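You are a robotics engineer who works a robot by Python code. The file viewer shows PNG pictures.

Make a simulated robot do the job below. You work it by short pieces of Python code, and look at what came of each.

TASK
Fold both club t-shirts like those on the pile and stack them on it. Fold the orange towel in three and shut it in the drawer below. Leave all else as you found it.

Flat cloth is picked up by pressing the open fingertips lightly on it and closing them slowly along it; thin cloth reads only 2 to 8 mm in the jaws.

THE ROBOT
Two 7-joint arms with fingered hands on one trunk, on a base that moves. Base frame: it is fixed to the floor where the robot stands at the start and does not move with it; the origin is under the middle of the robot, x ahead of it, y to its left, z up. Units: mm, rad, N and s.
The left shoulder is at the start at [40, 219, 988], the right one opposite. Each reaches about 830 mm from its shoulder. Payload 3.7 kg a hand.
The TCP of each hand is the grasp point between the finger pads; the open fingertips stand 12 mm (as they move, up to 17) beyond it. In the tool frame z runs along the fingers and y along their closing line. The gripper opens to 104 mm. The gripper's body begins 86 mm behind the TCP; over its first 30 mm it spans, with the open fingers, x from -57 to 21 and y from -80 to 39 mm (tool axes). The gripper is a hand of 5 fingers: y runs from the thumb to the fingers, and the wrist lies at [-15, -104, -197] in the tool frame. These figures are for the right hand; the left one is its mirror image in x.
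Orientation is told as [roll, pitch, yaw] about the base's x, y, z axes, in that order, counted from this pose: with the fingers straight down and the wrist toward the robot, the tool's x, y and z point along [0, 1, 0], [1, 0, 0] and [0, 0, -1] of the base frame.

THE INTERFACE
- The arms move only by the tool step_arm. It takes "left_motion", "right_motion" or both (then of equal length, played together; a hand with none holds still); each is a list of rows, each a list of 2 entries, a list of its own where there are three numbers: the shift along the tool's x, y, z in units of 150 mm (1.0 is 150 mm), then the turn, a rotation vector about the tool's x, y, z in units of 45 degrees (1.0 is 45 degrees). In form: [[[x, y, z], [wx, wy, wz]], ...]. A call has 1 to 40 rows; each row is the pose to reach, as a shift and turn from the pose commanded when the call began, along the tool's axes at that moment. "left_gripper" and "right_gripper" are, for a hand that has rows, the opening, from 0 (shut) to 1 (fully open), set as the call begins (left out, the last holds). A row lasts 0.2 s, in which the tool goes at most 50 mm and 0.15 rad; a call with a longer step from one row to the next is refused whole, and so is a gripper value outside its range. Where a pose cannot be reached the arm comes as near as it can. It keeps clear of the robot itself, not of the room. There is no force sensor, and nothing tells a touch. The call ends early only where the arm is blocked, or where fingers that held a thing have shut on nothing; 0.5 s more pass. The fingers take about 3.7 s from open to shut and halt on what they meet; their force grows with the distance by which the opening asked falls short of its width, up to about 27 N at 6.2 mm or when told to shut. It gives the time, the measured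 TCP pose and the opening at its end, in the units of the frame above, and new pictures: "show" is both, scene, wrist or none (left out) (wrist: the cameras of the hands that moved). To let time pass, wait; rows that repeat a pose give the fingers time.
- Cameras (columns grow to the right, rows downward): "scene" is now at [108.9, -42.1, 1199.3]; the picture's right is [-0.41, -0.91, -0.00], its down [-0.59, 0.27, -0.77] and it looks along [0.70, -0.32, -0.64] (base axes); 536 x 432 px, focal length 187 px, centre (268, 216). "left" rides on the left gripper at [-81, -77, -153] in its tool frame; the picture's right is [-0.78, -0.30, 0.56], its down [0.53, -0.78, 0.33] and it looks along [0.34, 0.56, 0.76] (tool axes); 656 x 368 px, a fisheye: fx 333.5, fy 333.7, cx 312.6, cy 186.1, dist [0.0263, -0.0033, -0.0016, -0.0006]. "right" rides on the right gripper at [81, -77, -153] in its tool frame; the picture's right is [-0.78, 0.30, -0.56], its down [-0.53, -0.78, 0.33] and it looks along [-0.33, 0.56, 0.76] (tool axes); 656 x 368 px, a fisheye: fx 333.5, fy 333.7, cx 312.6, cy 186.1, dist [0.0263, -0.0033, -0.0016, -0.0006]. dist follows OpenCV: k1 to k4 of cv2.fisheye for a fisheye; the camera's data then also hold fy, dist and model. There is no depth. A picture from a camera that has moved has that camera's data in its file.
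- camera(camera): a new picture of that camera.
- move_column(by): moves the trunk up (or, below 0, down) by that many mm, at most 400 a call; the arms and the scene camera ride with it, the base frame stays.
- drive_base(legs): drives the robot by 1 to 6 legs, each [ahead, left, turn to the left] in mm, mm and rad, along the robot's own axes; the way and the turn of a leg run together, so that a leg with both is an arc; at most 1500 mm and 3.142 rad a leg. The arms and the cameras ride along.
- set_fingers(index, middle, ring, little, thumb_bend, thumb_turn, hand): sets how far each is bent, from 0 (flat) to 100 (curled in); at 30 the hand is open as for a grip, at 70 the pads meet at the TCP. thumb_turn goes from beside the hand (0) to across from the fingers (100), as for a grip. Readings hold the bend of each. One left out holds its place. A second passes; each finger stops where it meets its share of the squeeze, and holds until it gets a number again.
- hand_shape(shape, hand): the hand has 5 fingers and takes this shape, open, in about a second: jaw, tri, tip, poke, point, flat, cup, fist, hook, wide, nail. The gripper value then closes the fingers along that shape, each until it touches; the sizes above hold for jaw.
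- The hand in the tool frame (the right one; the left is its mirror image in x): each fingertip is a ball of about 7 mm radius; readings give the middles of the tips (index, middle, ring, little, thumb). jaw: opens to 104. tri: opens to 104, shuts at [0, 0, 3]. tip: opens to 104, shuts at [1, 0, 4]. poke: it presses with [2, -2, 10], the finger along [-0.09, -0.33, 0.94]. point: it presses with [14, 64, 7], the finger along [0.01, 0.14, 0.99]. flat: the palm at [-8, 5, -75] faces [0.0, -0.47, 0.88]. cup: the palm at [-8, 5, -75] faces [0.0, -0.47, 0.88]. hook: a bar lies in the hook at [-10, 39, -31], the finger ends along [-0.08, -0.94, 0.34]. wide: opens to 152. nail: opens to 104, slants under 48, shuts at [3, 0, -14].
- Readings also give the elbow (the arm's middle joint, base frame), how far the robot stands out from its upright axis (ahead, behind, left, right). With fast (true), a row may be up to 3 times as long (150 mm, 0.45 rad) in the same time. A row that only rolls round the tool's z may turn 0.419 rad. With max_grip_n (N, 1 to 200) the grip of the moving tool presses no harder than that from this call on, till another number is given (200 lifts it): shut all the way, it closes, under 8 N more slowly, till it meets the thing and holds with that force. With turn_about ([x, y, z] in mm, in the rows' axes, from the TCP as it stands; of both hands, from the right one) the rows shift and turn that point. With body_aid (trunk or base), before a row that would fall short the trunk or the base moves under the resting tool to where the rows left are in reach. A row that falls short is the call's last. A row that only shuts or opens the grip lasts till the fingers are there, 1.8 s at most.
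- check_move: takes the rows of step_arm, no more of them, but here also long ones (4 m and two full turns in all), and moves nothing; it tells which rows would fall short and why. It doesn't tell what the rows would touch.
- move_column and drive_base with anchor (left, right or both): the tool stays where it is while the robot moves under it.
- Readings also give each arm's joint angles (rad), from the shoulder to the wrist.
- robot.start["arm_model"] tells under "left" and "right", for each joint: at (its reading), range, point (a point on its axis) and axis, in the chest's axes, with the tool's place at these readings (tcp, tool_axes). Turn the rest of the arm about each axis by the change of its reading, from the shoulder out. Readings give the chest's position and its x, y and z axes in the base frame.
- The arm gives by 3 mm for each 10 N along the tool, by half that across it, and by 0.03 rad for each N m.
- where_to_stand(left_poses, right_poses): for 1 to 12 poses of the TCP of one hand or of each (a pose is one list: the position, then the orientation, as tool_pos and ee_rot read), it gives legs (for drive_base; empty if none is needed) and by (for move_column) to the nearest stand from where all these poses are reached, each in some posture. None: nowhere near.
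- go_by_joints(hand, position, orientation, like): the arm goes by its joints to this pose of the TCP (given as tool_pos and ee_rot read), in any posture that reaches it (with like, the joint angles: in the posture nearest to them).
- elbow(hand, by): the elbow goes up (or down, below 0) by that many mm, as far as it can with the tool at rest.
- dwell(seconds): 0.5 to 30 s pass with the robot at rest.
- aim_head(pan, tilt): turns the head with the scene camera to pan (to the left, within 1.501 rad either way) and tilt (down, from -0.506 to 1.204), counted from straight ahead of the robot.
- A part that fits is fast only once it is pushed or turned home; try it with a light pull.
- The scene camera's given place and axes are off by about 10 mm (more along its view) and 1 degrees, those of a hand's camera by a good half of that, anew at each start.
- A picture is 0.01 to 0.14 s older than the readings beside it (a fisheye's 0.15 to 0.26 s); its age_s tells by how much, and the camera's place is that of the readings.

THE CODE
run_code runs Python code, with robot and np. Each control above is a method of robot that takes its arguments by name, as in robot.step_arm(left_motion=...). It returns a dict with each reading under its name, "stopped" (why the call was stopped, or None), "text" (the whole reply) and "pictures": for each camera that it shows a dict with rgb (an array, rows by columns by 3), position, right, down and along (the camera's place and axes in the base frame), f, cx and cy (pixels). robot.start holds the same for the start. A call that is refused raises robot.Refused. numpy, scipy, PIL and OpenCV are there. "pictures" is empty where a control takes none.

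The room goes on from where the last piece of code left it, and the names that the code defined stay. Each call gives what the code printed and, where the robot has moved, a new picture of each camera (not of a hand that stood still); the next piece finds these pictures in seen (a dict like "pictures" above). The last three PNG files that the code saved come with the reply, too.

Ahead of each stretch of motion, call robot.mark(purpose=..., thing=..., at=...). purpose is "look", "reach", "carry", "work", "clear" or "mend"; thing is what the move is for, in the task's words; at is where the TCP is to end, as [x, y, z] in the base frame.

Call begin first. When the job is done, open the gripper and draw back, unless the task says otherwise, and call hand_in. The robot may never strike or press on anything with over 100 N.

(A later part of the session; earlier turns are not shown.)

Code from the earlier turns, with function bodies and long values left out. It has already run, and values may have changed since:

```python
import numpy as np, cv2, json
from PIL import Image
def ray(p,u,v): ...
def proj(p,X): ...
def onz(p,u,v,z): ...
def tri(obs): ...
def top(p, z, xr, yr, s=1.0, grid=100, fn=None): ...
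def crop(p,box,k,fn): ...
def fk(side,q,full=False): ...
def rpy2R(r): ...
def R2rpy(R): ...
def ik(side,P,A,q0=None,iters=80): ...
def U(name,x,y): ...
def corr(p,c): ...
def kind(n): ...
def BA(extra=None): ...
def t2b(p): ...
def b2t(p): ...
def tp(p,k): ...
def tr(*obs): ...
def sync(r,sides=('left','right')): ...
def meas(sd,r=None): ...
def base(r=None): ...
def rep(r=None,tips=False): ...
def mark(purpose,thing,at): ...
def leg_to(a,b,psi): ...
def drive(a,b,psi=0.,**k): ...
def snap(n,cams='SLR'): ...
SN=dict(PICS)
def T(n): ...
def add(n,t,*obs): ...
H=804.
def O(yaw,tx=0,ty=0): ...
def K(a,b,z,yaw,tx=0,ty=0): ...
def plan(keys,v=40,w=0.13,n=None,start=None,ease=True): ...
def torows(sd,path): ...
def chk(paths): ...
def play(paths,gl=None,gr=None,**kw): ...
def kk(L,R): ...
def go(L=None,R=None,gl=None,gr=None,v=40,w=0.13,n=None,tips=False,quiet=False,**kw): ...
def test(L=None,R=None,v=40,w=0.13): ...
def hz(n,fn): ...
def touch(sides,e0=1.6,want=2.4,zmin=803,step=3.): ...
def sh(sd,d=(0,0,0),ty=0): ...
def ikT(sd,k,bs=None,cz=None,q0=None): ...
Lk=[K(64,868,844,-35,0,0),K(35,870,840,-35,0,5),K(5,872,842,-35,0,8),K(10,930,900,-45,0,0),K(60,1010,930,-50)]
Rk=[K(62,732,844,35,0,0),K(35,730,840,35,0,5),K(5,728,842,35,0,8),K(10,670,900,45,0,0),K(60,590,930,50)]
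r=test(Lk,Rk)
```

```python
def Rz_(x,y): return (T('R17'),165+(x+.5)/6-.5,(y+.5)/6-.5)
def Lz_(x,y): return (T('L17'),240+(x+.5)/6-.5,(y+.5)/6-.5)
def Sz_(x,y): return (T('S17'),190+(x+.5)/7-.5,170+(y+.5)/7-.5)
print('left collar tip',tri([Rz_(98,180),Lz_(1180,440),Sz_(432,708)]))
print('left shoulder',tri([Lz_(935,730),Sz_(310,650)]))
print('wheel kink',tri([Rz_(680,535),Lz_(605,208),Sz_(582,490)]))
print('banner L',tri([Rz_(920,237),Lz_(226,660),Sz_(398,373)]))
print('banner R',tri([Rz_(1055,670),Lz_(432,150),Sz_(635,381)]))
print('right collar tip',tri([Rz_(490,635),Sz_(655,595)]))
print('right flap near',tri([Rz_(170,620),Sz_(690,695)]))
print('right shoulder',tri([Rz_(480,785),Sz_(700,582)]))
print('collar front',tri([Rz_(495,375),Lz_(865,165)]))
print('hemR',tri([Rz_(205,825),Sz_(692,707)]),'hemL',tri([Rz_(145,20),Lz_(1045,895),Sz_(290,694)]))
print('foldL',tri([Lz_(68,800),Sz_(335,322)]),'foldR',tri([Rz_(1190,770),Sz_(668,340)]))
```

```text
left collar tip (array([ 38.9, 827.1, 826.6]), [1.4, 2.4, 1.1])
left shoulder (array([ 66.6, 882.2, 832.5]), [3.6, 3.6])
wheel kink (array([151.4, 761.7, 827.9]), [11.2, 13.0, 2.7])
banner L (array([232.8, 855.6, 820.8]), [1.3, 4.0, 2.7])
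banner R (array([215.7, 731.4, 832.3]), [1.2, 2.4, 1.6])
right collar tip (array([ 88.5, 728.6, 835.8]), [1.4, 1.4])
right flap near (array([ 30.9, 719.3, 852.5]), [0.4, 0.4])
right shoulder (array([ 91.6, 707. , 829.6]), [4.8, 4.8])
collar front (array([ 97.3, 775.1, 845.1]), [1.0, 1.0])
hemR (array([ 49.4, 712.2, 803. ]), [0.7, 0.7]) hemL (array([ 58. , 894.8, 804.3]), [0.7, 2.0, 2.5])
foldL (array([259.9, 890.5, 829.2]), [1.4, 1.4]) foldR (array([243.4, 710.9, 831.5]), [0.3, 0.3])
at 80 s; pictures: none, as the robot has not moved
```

```python
Lk=[K(200,870,890,-75),K(230,838,850,-80),K(230,838,826,-80)]
Rk=[K(130,700,900,30,0,8),K(150,730,865,20,0,15),K(148,732,840,20,0,15)]
Rk2=[K(90,731,838,20,0,15),K(5,729,836,20,0,15),K(0,700,880,30,0,10),K(50,600,930,50)]
r=test(Lk+[Lk[-1]]*4,Rk+Rk2)
if 'every row' in r['text']:
    mark('mend','teal club t-shirt',[148,732,840])
    go(Lk,Rk,v=32)
    mark('mend','teal club t-shirt',[5,729,836])
    go(None,Rk2,v=20)
    snap(18); crop(SN['R18'],(150,0,400,175),5,'z2.png')
    top(T('S18'),H+20,(-50,400),(600,1000),2,grid=50,fn='teal.png')
```

```text
every row is in reach
left fingertips at the last pose, as now bent (base frame): [[1040.0, 111.0, 822.0], [1057.0, 110.0, 822.0], [1073.0, 109.0, 825.0], [1089.0, 107.0, 839.0], [1049.0, 166.0, 823.0]]
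right fingertips at the last pose, as now bent (base frame): [[838.0, -33.0, 926.0], [848.0, -47.0, 926.0], [859.0, -60.0, 930.0], [869.0, -71.0, 942.0], [798.0, -72.0, 927.0]]
t 82.9 stopped None base [-311.152  791.386   -0.002] chest z 1167.2
  left [230.5 837.6 825.9] [  0.1   0.  -80.1] err [ 0.5 -0.4 -0.1] w 39.8 q [ 1.19  0.45 -1.39  1.23  1.69 -0.97 -0.8 ] elb [   1. 1130. 1062.]
  right [149.4 731.7 839.3] [ 5.2 14.2 20.5] err [ 1.4 -0.3 -0.7] w 39.5 q [ 1.28  0.58 -1.56  1.79  1.02 -1.17  0.97] elb [  -9.  415. 1088.]
t 87.8 stopped None base [-311.152  791.386   -0.002] chest z 1166.8
  left [230.2 836.8 826.1] [  0.1   0.  -80.1] err [ 0.2 -1.2  0.1] w 40.3 q [ 1.19  0.45 -1.39  1.23  1.69 -0.97 -0.8 ] elb [   2. 1130. 1062.]
  right [ 50.2 600.3 929.3] [ 0.1  0.  49.6] err [ 0.2  0.3 -0.7] w 39.5 q [ 1.38  1.31 -1.52  2.34  1.31 -0.87  0.22] elb [-174.  270. 1149.]
at 88 s; pictures: scene, right, left, z2.png, teal.png
```

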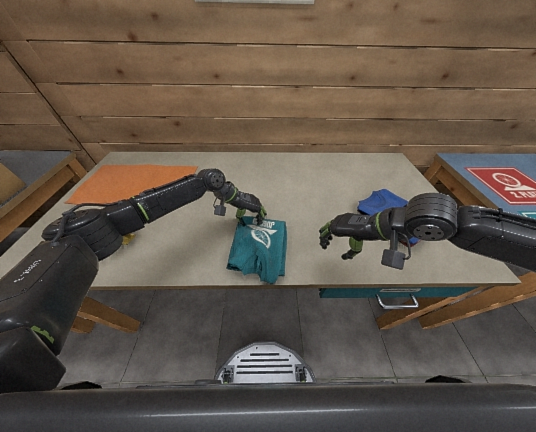

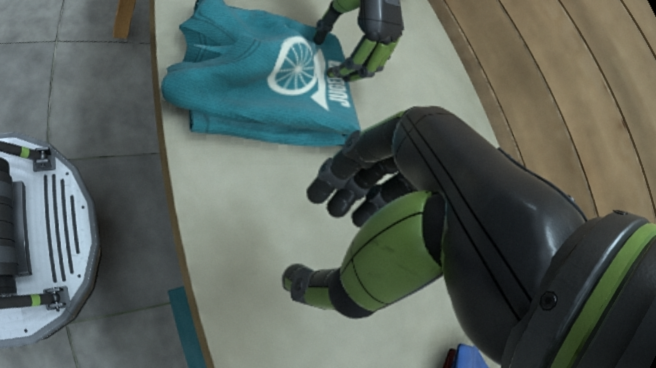

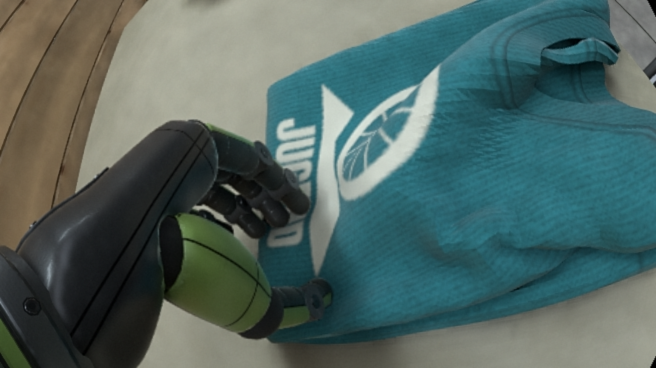

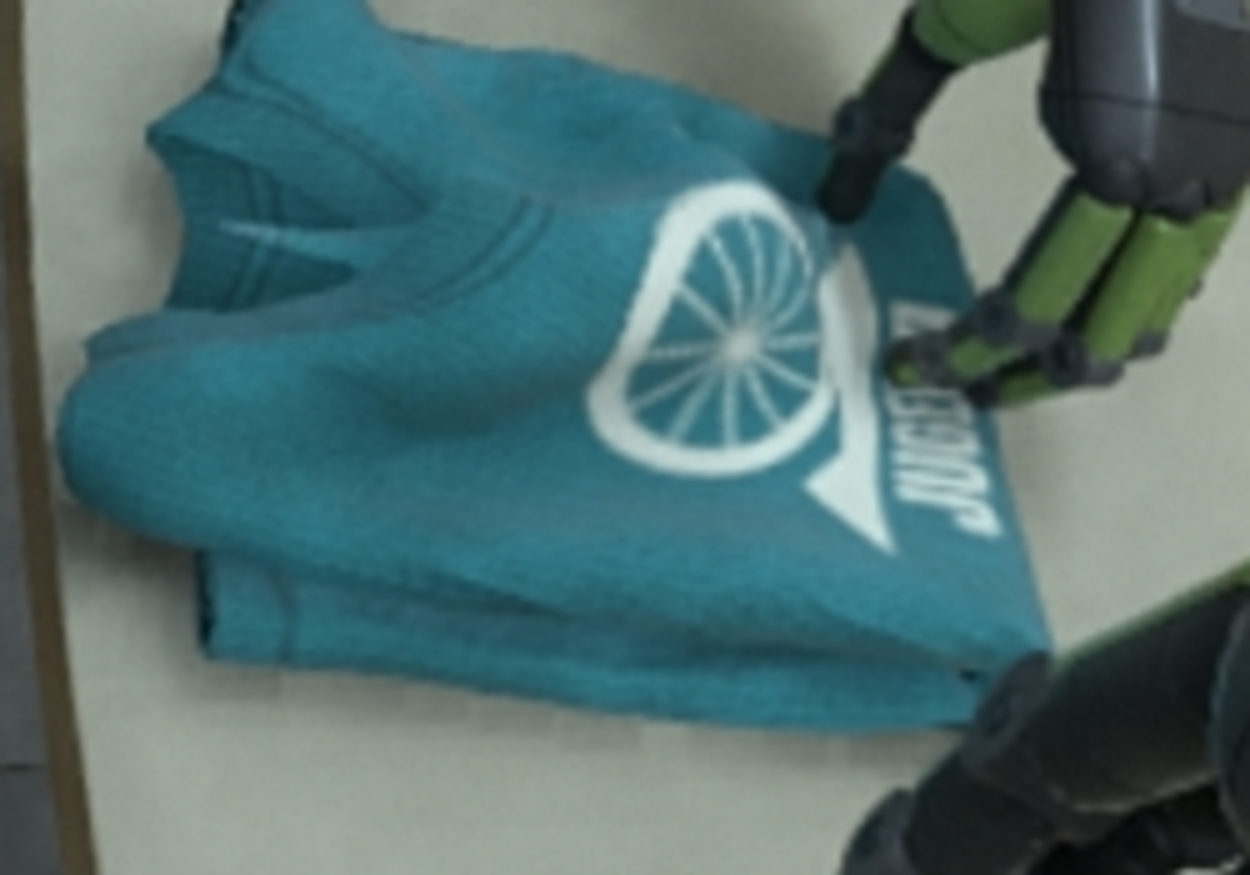

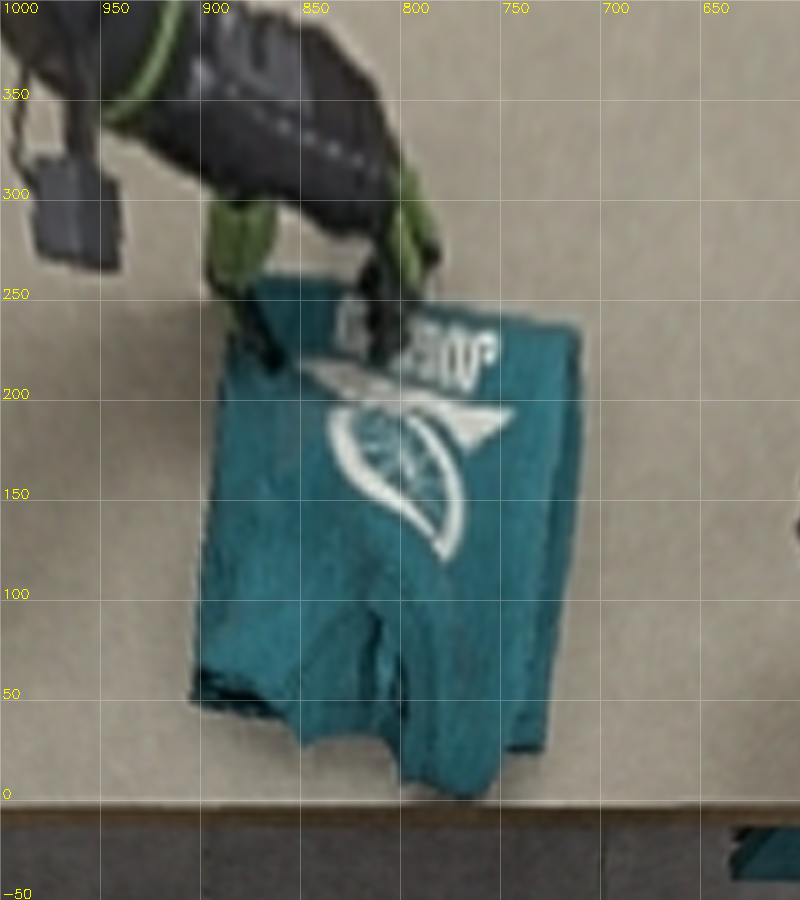

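```python
def Rz_(x,y): return (T('R18'),150+(x+.5)/5-.5,(y+.5)/5-.5)
def Tz_(x,y,z=H+20,p='S18'):
    u,v=proj(T(p),[400-y/2,1000-x/2,z]); return (T(p),u,v)
print('left collar tip',tri([Rz_(148,133),Tz_(303,745),(T('L18'),606,91)]))
print('right collar tip',tri([Rz_(88,345),Tz_(403,783)]))
print('bulge near',tri([Rz_(58,430),Tz_(468,799)]))
print('wheel top',tri([Rz_(588,400),Tz_(445,560),(T('L18'),439,65)]))
print('hemR',tri([Rz_(207,657),Tz_(543,751)]))
print('neck bottom',tri([Rz_(435,210),(T('L18'),542,55)]))
crop(SN['L18'],(400,0,656,200),5,'z3.png')
```

```text
left collar tip (array([ 36.3, 839.8, 818.7]), [10.5, 11.2, 20.8])
right collar tip (array([ 15.6, 798.8, 805.9]), [0.3, 0.3])
bulge near (array([  2.3, 766. , 821.9]), [0.9, 0.9])
wheel top (array([119.4, 776.6, 827.7]), [3.1, 1.7, 4.8])
hemR (array([ 31.6, 726.6, 807.2]), [0.4, 0.4])
neck bottom (array([ 79.3, 809.1, 844.9]), [0.9, 0.9])
at 88 s; pictures: z3.png
```

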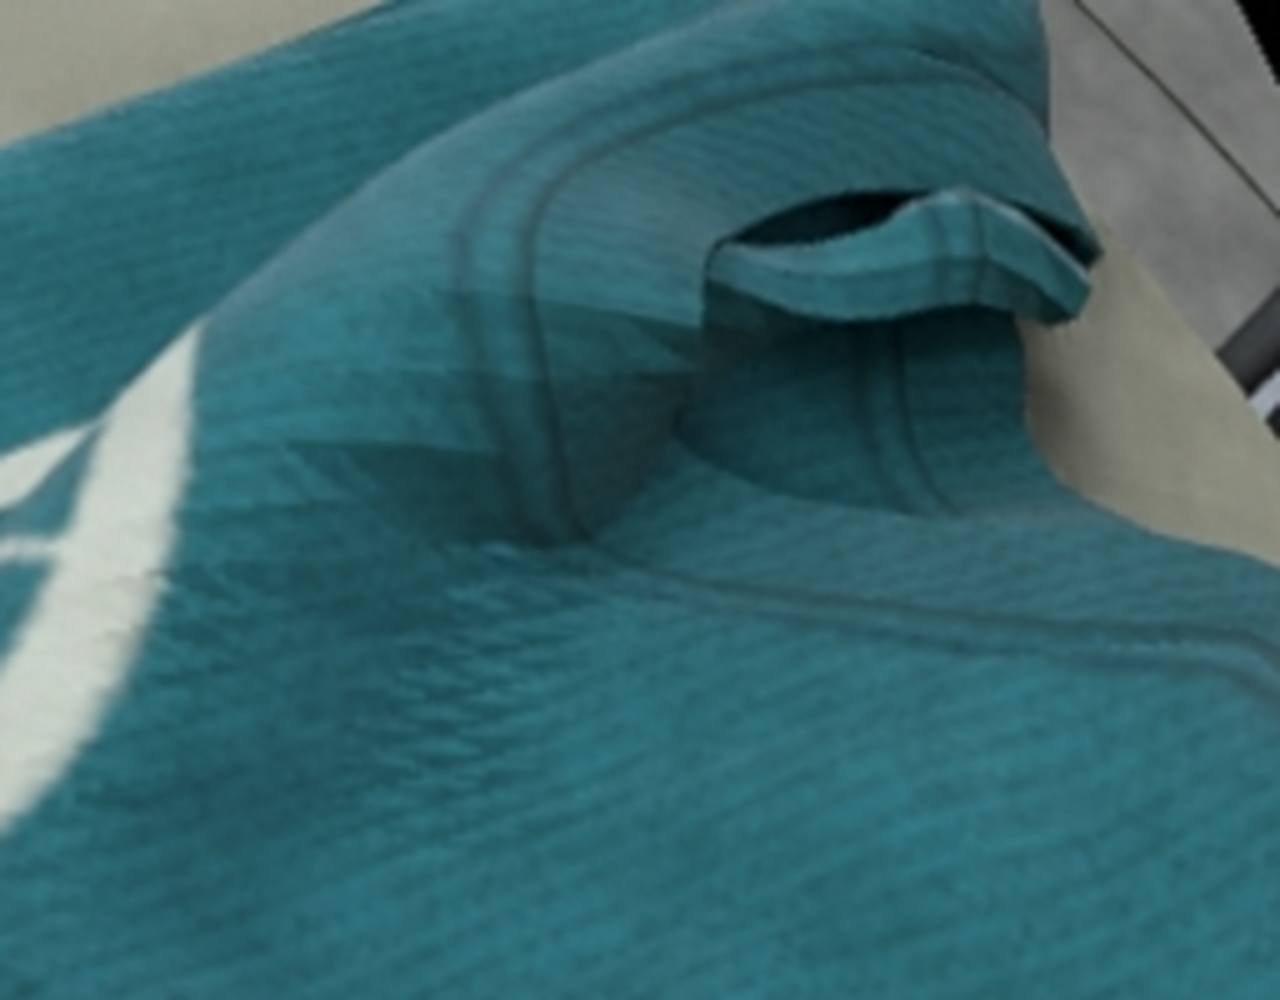

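```python
Rk=[K(35,750,895,78),K(32,790,868,82),K(32,790,832,82)]
Lk=[K(230,838,824,-80),K(230,838,822,-80),K(230,838,820,-80)]
r=test(Lk,Rk)
if 'every row' in r['text']:
    mark('mend','teal club t-shirt',[32,790,832])
    go(Lk,Rk,v=30,gr=0.36)
    snap(19)
    go(None,[sh('right')],gr=0,n=7,tips=True)
    snap(20)
    Image.fromarray(np.vstack([np.hstack([SN['R19']['rgb'],SN['L19']['rgb']]),np.hstack([SN['R20']['rgb'],SN['L20']['rgb']])])).save('z1.png')
```

```text
every row is in reach
left fingertips at the last pose, as now bent (base frame): [[1040.0, 111.0, 816.0], [1057.0, 110.0, 816.0], [1073.0, 109.0, 819.0], [1089.0, 107.0, 833.0], [1049.0, 166.0, 817.0]]
right fingertips at the last pose, as now bent (base frame): [[848.0, 162.0, 828.0], [864.0, 156.0, 828.0], [880.0, 151.0, 832.0], [895.0, 146.0, 844.0], [834.0, 108.0, 829.0]]
t 91.2 stopped None base [-311.152  791.386   -0.002] chest z 1167.3
  left [230.3 837.2 822.6] [  0.2   0.  -80.1] err [ 0.3 -0.8  2.6] w 38.0 q [ 1.18  0.45 -1.39  1.22  1.69 -0.96 -0.81] elb [   1. 1129. 1060.]
  right [ 32.9 790.1 831.7] [ 0.1  0.2 81.9] err [ 0.9  0.1 -0.3] w 37.7 q [ 1.24  0.63 -1.68  2.04  1.18 -0.78  0.03] elb [ -21.  401. 1080.]
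t 95.1 stopped None base [-311.152  791.386   -0.002] chest z 1167.3
  left [230.3 837.1 822.6] [  0.2   0.  -80.1] err [ 0.3 -0.9  2.6] w 38.2 q [ 1.18  0.45 -1.39  1.22  1.69 -0.96 -0.81] elb [   1. 1129. 1060.]
     tips [[-5.7, 26.7, 3.3], [9.1, 26.9, 4.2], [27.2, 28.2, 1.6], [43.1, 29.2, -13.8], [-0.8, -27.8, 2.8]] [55.0, 55.0, 54.0, 55.0, 55.0, 100.0]
  right [ 33.1 790.2 831.7] [ 0.1  0.2 81.9] err [ 1.1  0.2 -0.3] w 0.0 q [ 1.24  0.63 -1.68  2.04  1.18 -0.78  0.03] elb [ -21.  401. 1080.]
     tips [[5.4, 1.0, 4.6], [-9.6, 3.0, 6.1], [-26.9, -0.2, 0.6], [-42.7, 2.2, -11.6], [0.0, -5.5, 4.3]] [71.0, 70.0, 72.0, 72.0, 70.0, 100.0]
at 95 s; pictures: scene, right, left, z1.png
```

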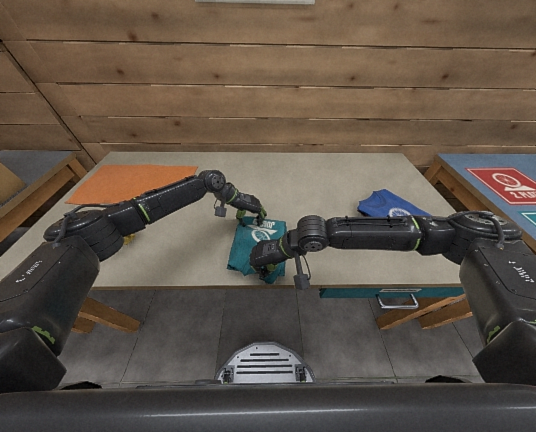

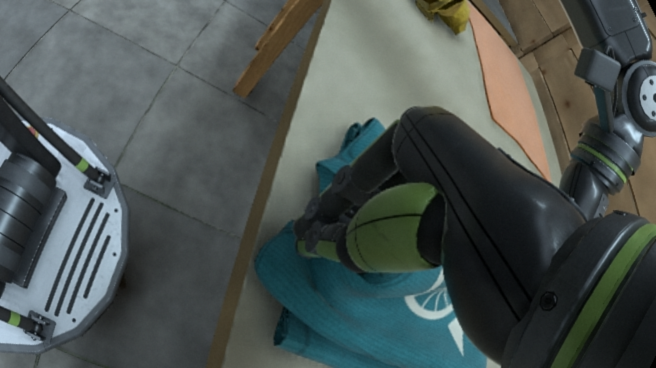

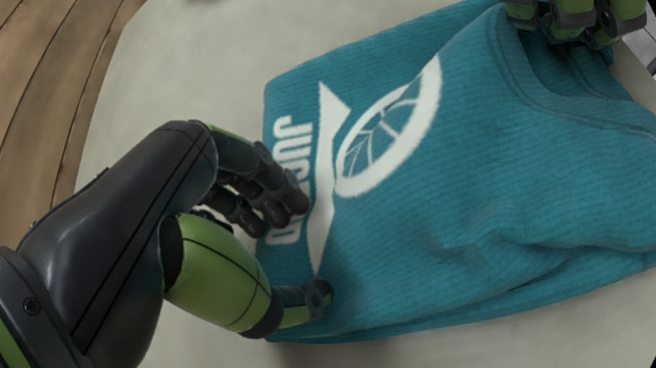

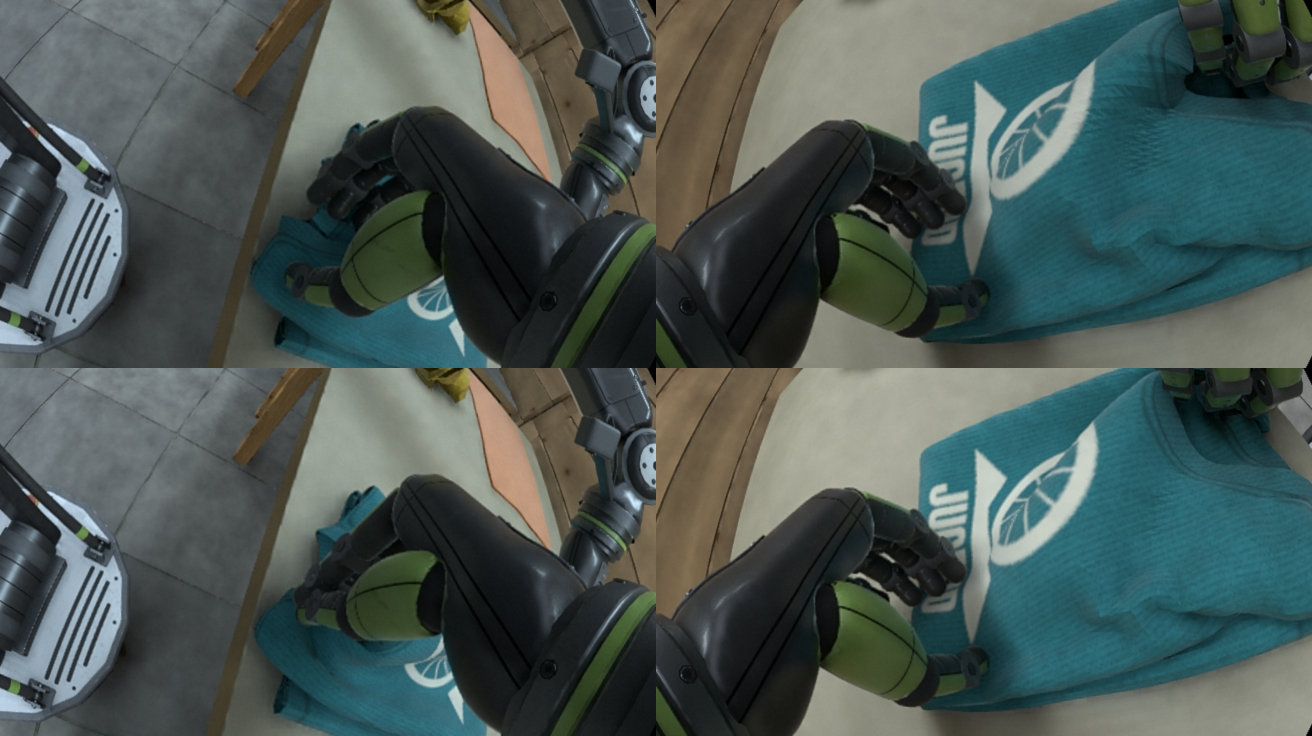

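```python
mark('mend','teal club t-shirt',[36,738,832])
go(None,[K(33,770,840,82),K(36,738,834,82)],v=14)
snap(21)
mark('clear','teal club t-shirt',[60,610,930])
go(None,[K(36,738,838,82)],gr=0.36,n=6,quiet=True)
go(None,[K(38,732,885,80),K(60,610,930,55)],v=30)
snap(22); crop(SN['R22'],(130,0,400,200),5,'z2.png')
top(T('S22'),H+20,(-50,400),(600,1000),2,grid=50,fn='teal.png');
```

```text
t 97.1 stopped None base [-311.152  791.386   -0.002] chest z 1167.0
  left [230.3 837.1 822.5] [  0.1   0.  -80.1] err [ 0.3 -0.9  2.5] w 38.5 q [ 1.18  0.45 -1.39  1.22  1.69 -0.96 -0.81] elb [   1. 1129. 1060.]
  right [ 37.5 738.1 833.9] [ 0.2  0.1 81.9] err [ 1.5  0.1 -0.1] w 0.0 q [ 1.28  0.79 -1.71  2.08  1.3  -0.74 -0.14] elb [ -48.  359. 1096.]
t 104.1 stopped None base [-311.152  791.386   -0.002] chest z 1167.2
  left [230.5 836.2 822. ] [  0.1   0.  -80.1] err [ 0.5 -1.8  2. ] w 29.9 q [ 1.18  0.44 -1.39  1.22  1.69 -0.96 -0.81] elb [   1. 1128. 1059.]
  right [ 61.3 610.9 929.8] [-0.   0.1 55.1] err [ 1.3  0.9 -0.2] w 38.2 q [ 1.44  1.24 -1.58  2.27  1.4  -0.86  0.09] elb [-154.  278. 1152.]
at 104 s; pictures: scene, right, left, z2.png, teal.png
```

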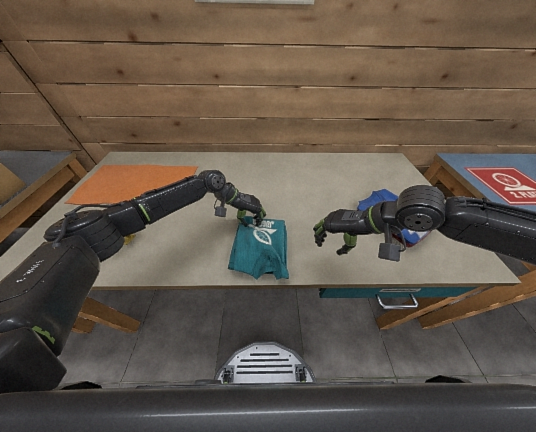

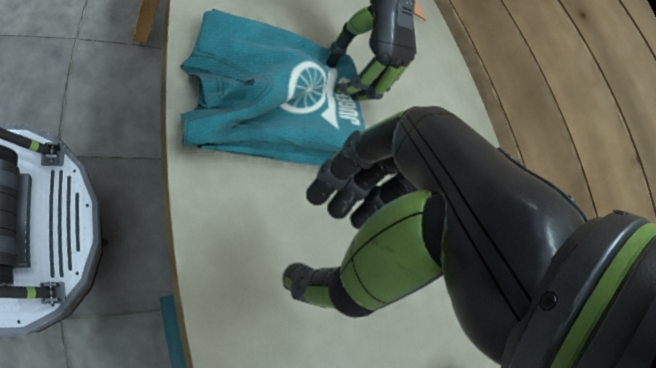

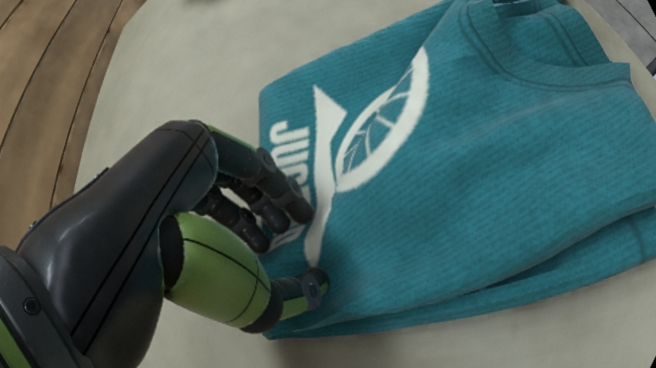

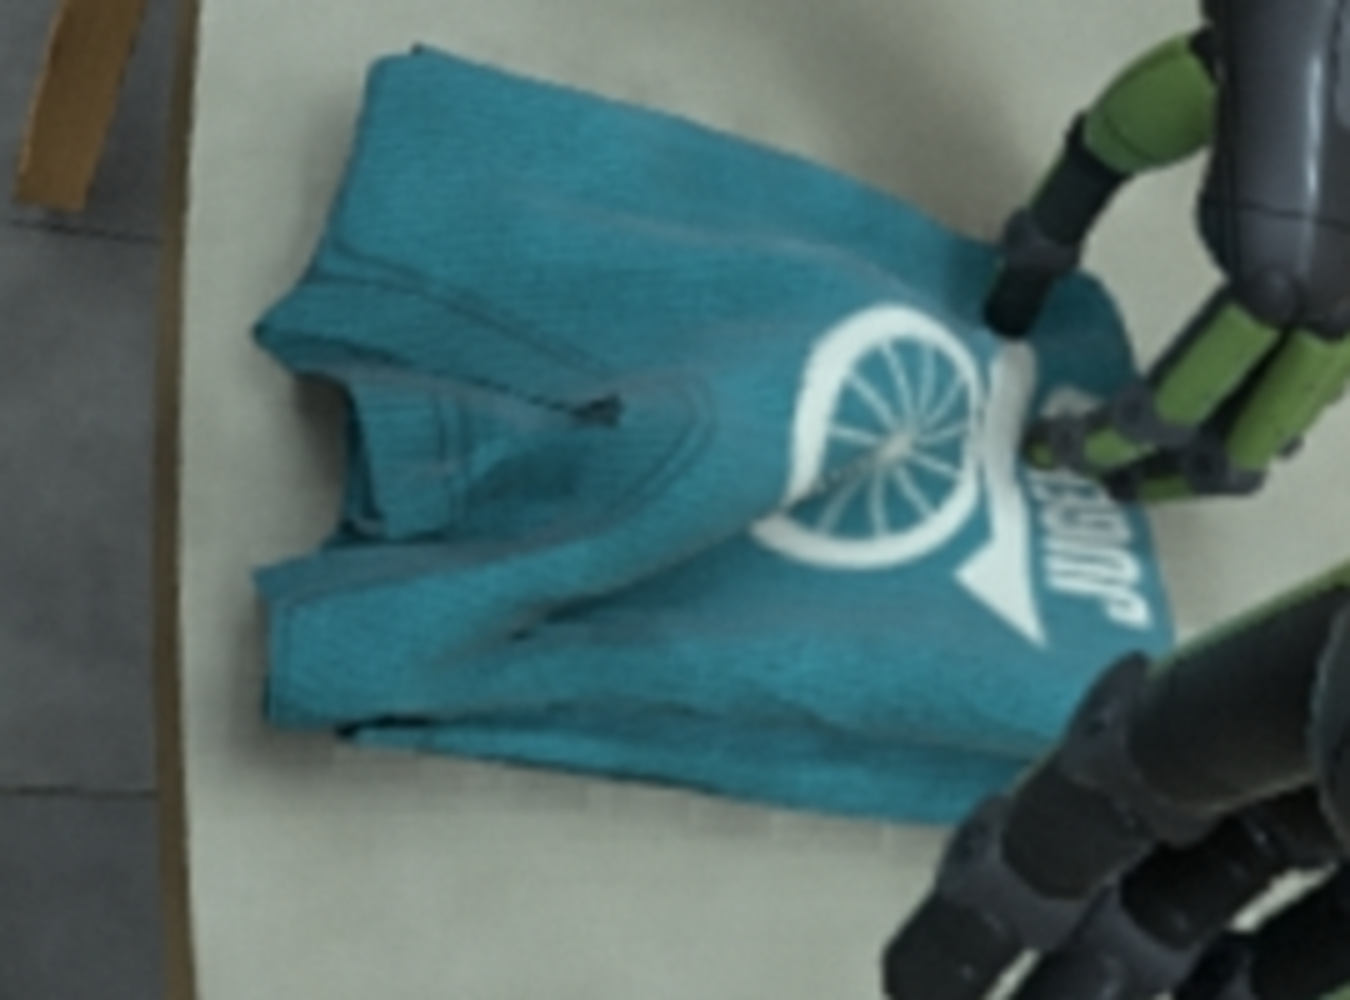

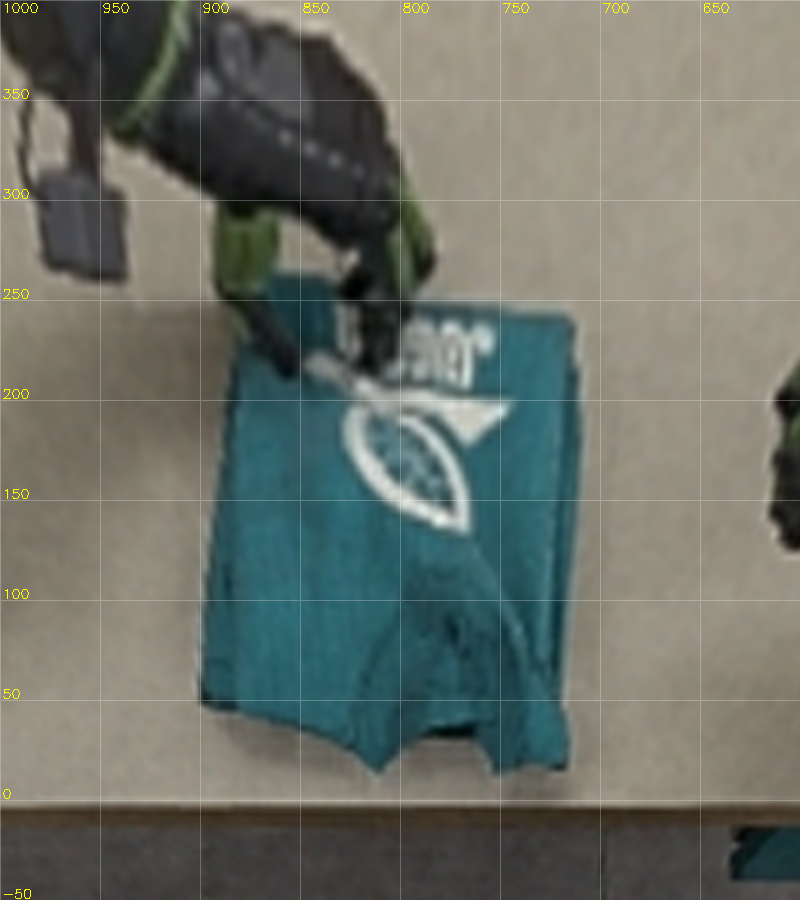

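```python
Lk=[K(230,845,870,-80),K(230,1010,930,-65),K(230,1060,940,-60)]
Rk=[K(90,700,915,80),K(122,790,875,97),K(122,790,832,97)]
sp=[K(200,700,830,30),K(240,640,830,-40)]
r=test(Lk+[Lk[-1]]*2,Rk+sp)
if 'every row' in r['text']:
    mark('work','teal club t-shirt',[122,790,828])
    go(Lk,Rk,v=32,gr=0.55,tips=True)
    go(None,[K(122,790,826,97)],n=2,tips=True)
    snap(23); crop(SN['L23'],(230,0,560,200),4,'z2.png')
```

```text
every row is in reach
left fingertips at the last pose, as now bent (base frame): [[1097.0, 333.0, 936.0], [1114.0, 335.0, 937.0], [1127.0, 346.0, 939.0], [1142.0, 349.0, 952.0], [1090.0, 374.0, 938.0]]
right fingertips at the last pose, as now bent (base frame): [[1034.0, -74.0, 826.0], [1021.0, -85.0, 827.0], [1007.0, -95.0, 830.0], [997.0, -105.0, 842.0], [998.0, -36.0, 827.0]]
t 107.8 stopped None base [-311.152  791.386   -0.002] chest z 1166.7
  left [ 230.4 1059.8  940. ] [ -0.1  -0.2 -60.1] err [ 0.4 -0.2  0. ] w 38.2 q [ 1.33  0.98 -1.3   1.44  1.83 -1.1  -0.7 ] elb [ -85. 1263. 1126.]
     tips [[-6.0, 26.1, 3.1], [10.8, 27.5, 4.0], [26.7, 27.0, 0.9], [42.4, 29.4, -11.8], [-0.7, -27.7, 2.8]] [55.0, 55.0, 55.0, 55.0, 55.0, 100.0]
  right [122.8 790.4 831.4] [-0.1  0.2 96.8] err [ 0.8  0.4 -0.6] w 56.9 q [ 1.28  0.49 -1.6   1.58  1.74 -0.89 -0.76] elb [   2.  438. 1083.]
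     tips [[5.5, 34.4, 4.0], [-11.2, 35.7, 4.1], [-28.1, 35.2, -0.6], [-41.8, 37.8, -13.0], [-0.2, -36.9, 3.3]] [48.0, 48.0, 48.0, 48.0, 48.0, 100.0]
t 108.9 stopped None base [-311.152  791.386   -0.002] chest z 1166.7
  left [ 230.3 1059.8  939.9] [ -0.1  -0.2 -60.1] err [ 0.3 -0.2 -0.1] w 38.2 q [ 1.33  0.98 -1.3   1.44  1.83 -1.1  -0.7 ] elb [ -85. 1262. 1126.]
     tips [[-6.0, 26.1, 3.1], [10.8, 27.5, 4.0], [26.7, 27.0, 0.9], [42.4, 29.4, -11.8], [-0.7, -27.7, 2.8]] [55.0, 55.0, 55.0, 55.0, 55.0, 100.0]
  right [122.8 790.3 825.9] [-0.1  0.2 96.8] err [ 0.8  0.3 -0.1] w 57.2 q [ 1.27  0.49 -1.6   1.57  1.74 -0.89 -0.77] elb [   1.  439. 1080.]
     tips [[5.5, 34.4, 4.0], [-11.2, 35.7, 4.1], [-28.1, 35.2, -0.6], [-41.8, 37.8, -13.0], [-0.2, -36.9, 3.3]] [48.0, 48.0, 48.0, 48.0, 48.0, 100.0]
at 109 s; pictures: scene, right, left, z2.png
```

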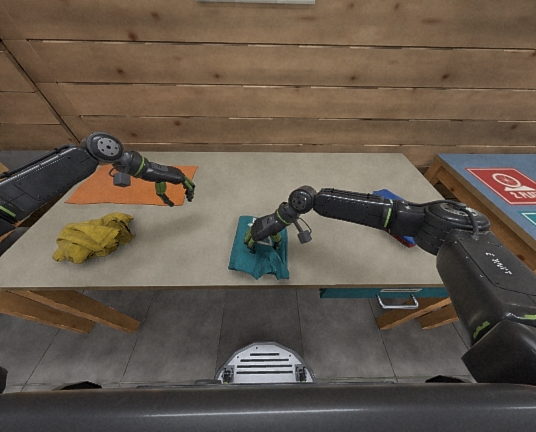

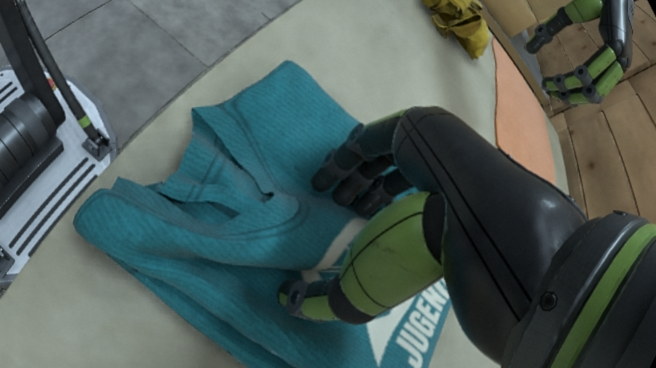

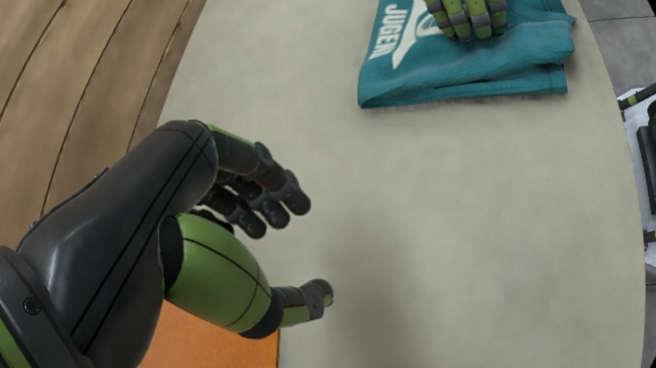

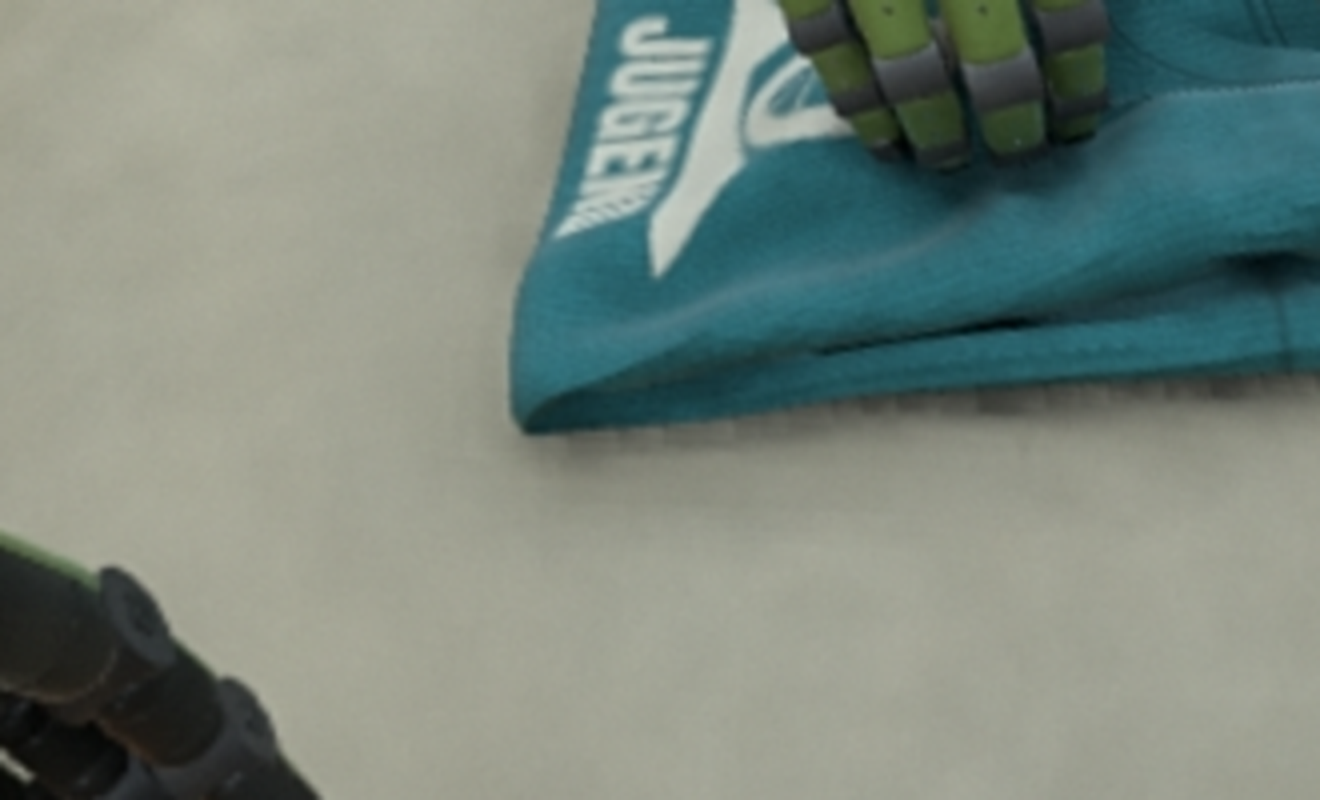

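```python
mark('work','teal club t-shirt',[122,798,822])
go(None,[K(122,798,822,97)],gr=1.0,n=8,tips=True)
snap(24)
top(T('S24'),H+20,(-50,400),(600,1000),2,grid=50,fn='teal.png');
```

```text
t 116.0 stopped None base [-311.152  791.386   -0.002] chest z 1166.7
  left [ 230.3 1059.7  939.9] [ -0.1  -0.2 -60.1] err [ 0.3 -0.3 -0.1] w 38.2 q [ 1.33  0.98 -1.3   1.44  1.83 -1.1  -0.7 ] elb [ -85. 1262. 1126.]
     tips [[-6.0, 26.1, 3.1], [10.8, 27.5, 4.0], [26.7, 27.0, 0.9], [42.4, 29.4, -11.8], [-0.7, -27.7, 2.8]] [55.0, 55.0, 55.0, 55.0, 55.0, 100.0]
  right [123.  797.7 823. ] [-0.2 -0.1 96.8] err [ 1.  -0.3  1. ] w 95.2 q [ 1.26  0.47 -1.6   1.56  1.73 -0.88 -0.77] elb [   3.  445. 1077.]
     tips [[5.6, 58.3, 3.3], [-11.3, 59.4, 3.8], [-28.4, 60.4, -0.3], [-42.7, 56.8, -19.2], [-0.4, -58.4, 1.3]] [30.0, 30.0, 30.0, 30.0, 37.0, 97.0]
at 118 s; pictures: scene, right, teal.png
```

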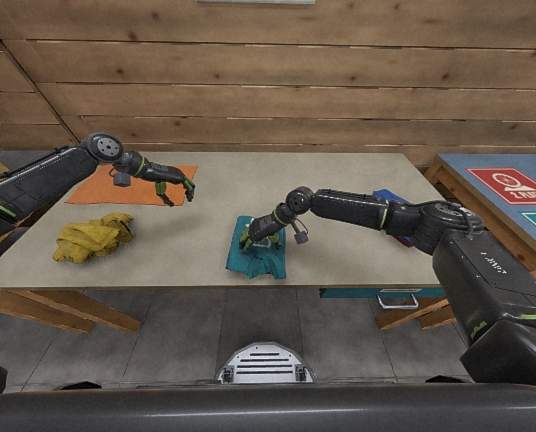

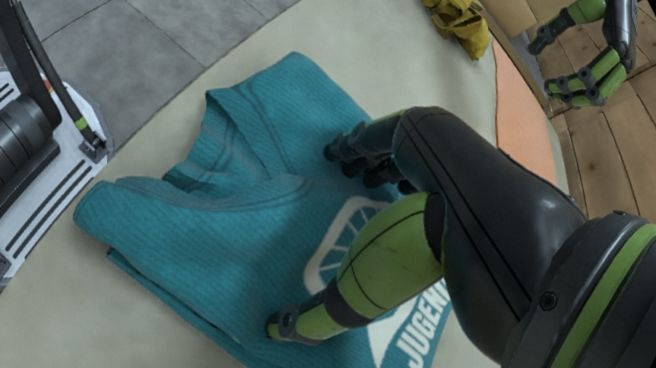

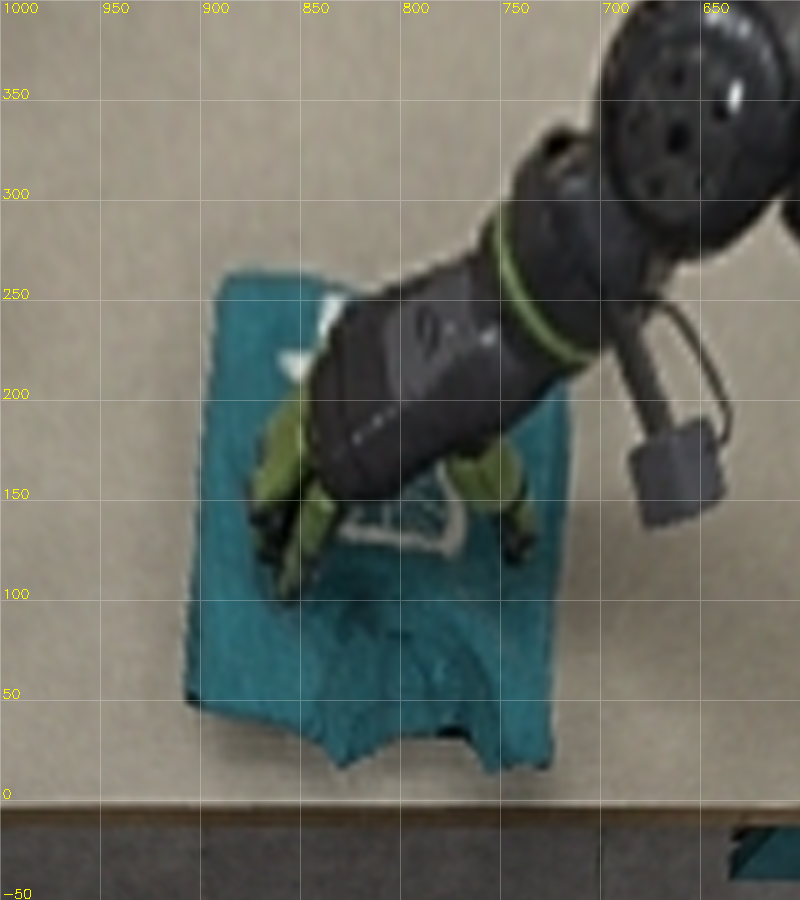

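```python
mark('work','teal club t-shirt',[165,770,821])
go(None,[K(165,770,821,52)],v=14,w=0.09,tips=True)
snap(25)
top(T('S25'),H+20,(-50,400),(550,1000),2,grid=50,fn='teal.png');
```

```text
t 121.1 stopped None base [-311.152  791.386   -0.002] chest z 1166.7
  left [ 230.2 1059.9  939.9] [ -0.1  -0.2 -60.1] err [ 0.2 -0.1 -0.1] w 38.2 q [ 1.33  0.98 -1.3   1.44  1.83 -1.1  -0.7 ] elb [ -84. 1262. 1126.]
     tips [[-6.0, 26.1, 3.1], [10.8, 27.5, 4.0], [26.7, 27.0, 0.9], [42.4, 29.4, -11.8], [-0.7, -27.7, 2.8]] [55.0, 55.0, 55.0, 55.0, 55.0, 100.0]
  right [165.8 771.4 823. ] [ 0.1 -0.3 52.2] err [0.8 1.4 2. ] w 92.0 q [ 1.26  0.57 -1.64  1.74  1.02 -0.77  0.42] elb [ -10.  417. 1081.]
     tips [[5.6, 58.3, 3.3], [-11.3, 59.4, 3.8], [-28.4, 60.4, -0.3], [-42.7, 56.8, -19.2], [0.2, -54.5, 2.1]] [31.0, 30.0, 30.0, 30.0, 38.0, 97.0]
at 123 s; pictures: scene, right, teal.png
```

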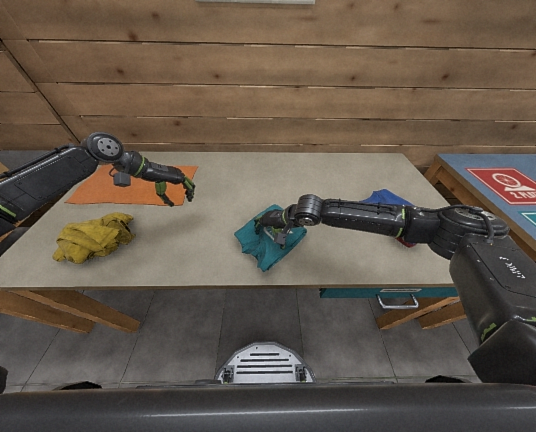

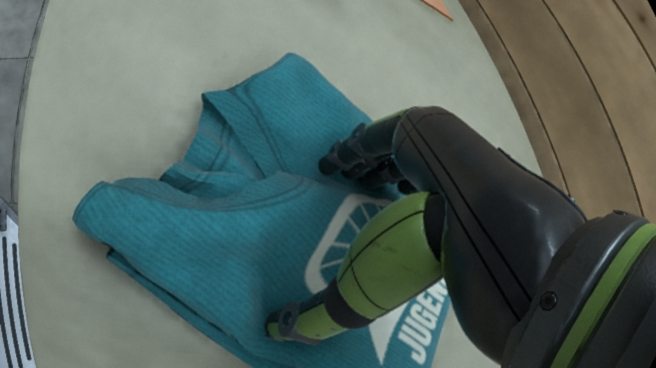

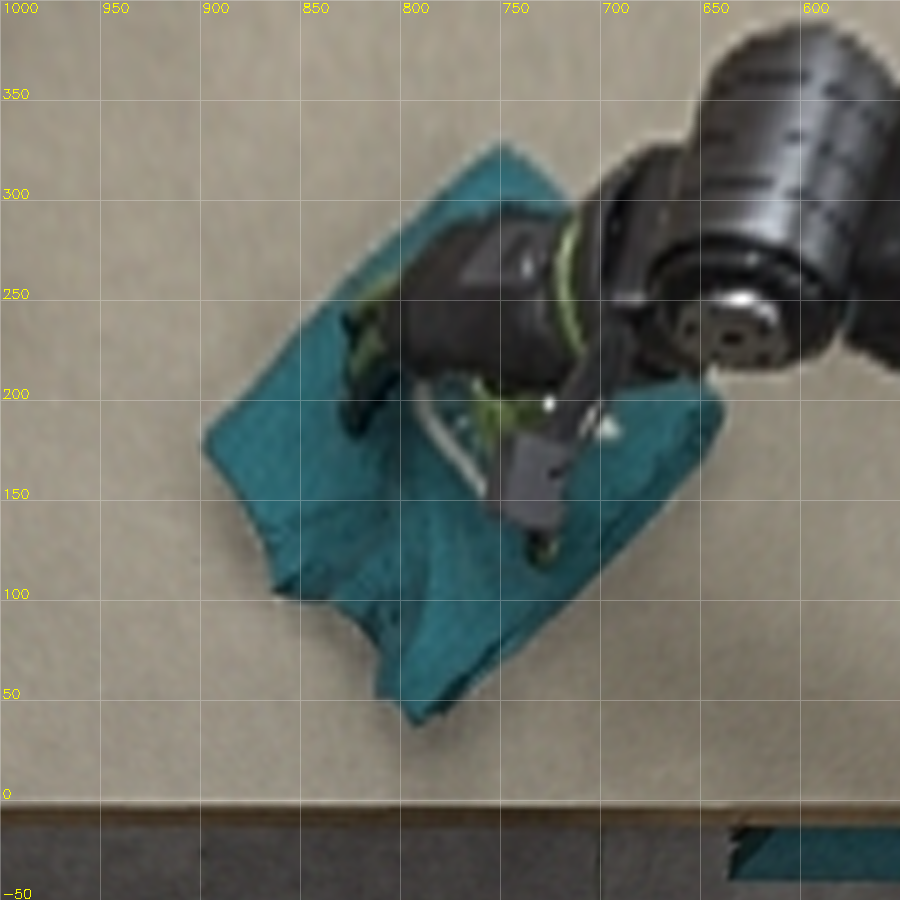

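```python
Rk=[K(200,700,821,0),K(215,635,821,-55)]
r=test(None,Rk)
if 'every row' in r['text']:
    mark('work','teal club t-shirt',[215,635,821])
    go(None,Rk,v=16,w=0.11,tips=True)
    mark('clear','teal club t-shirt',[230,540,950])
    go(None,[K(215,635,880,-55),K(230,520,950,30)],gr=0.42)
    snap(26)
    top(T('S26'),H+20,(0,450),(100,850),2,grid=50,fn='teal.png')
```

```text
every row is in reach
right fingertips at the last pose, as now bent (base frame): [[1013.0, -101.0, 816.0], [1001.0, -116.0, 817.0], [985.0, -123.0, 821.0], [970.0, -126.0, 840.0], [969.0, -6.0, 819.0]]
t 129.3 stopped None base [-311.152  791.386   -0.002] chest z 1167.6
  left [ 230.3 1059.9  940. ] [ -0.1  -0.2 -60.1] err [ 0.3 -0.1  0. ] w 38.2 q [ 1.33  0.98 -1.3   1.44  1.83 -1.1  -0.7 ] elb [ -84. 1262. 1127.]
     tips [[-6.0, 26.1, 3.1], [10.8, 27.5, 4.0], [26.7, 27.0, 0.9], [42.4, 29.4, -11.8], [-0.7, -27.7, 2.8]] [55.0, 55.0, 55.0, 55.0, 55.0, 100.0]
  right [217.2 636.1 824.1] [  0.2  -0.5 -54.9] err [2.2 1.1 3.1] w 93.9 q [ 1.08  0.42 -1.35  1.56  0.52 -1.85  1.96] elb [ -10.  460. 1030.]
     tips [[5.7, 60.1, 2.6], [-11.2, 59.3, 4.4], [-28.4, 60.4, -0.3], [-42.7, 56.8, -19.2], [2.1, -57.0, 1.6]] [29.0, 29.0, 30.0, 30.0, 38.0, 97.0]
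t 133.1 stopped None base [-311.152  791.386   -0.002] chest z 1166.8
  left [ 230.2 1058.6  940. ] [ -0.1  -0.1 -60.1] err [ 0.2 -1.4  0. ] w 38.2 q [ 1.33  0.98 -1.3   1.44  1.83 -1.1  -0.7 ] elb [ -84. 1262. 1126.]
  right [230.8 518.9 949.9] [ 0.   0.1 29.9] err [ 0.8 -1.1 -0.1] w 43.4 q [ 1.26  1.05 -1.2   1.69  1.37 -1.03  0.09] elb [-106.  306. 1120.]
at 133 s; pictures: scene, right, teal.png
```

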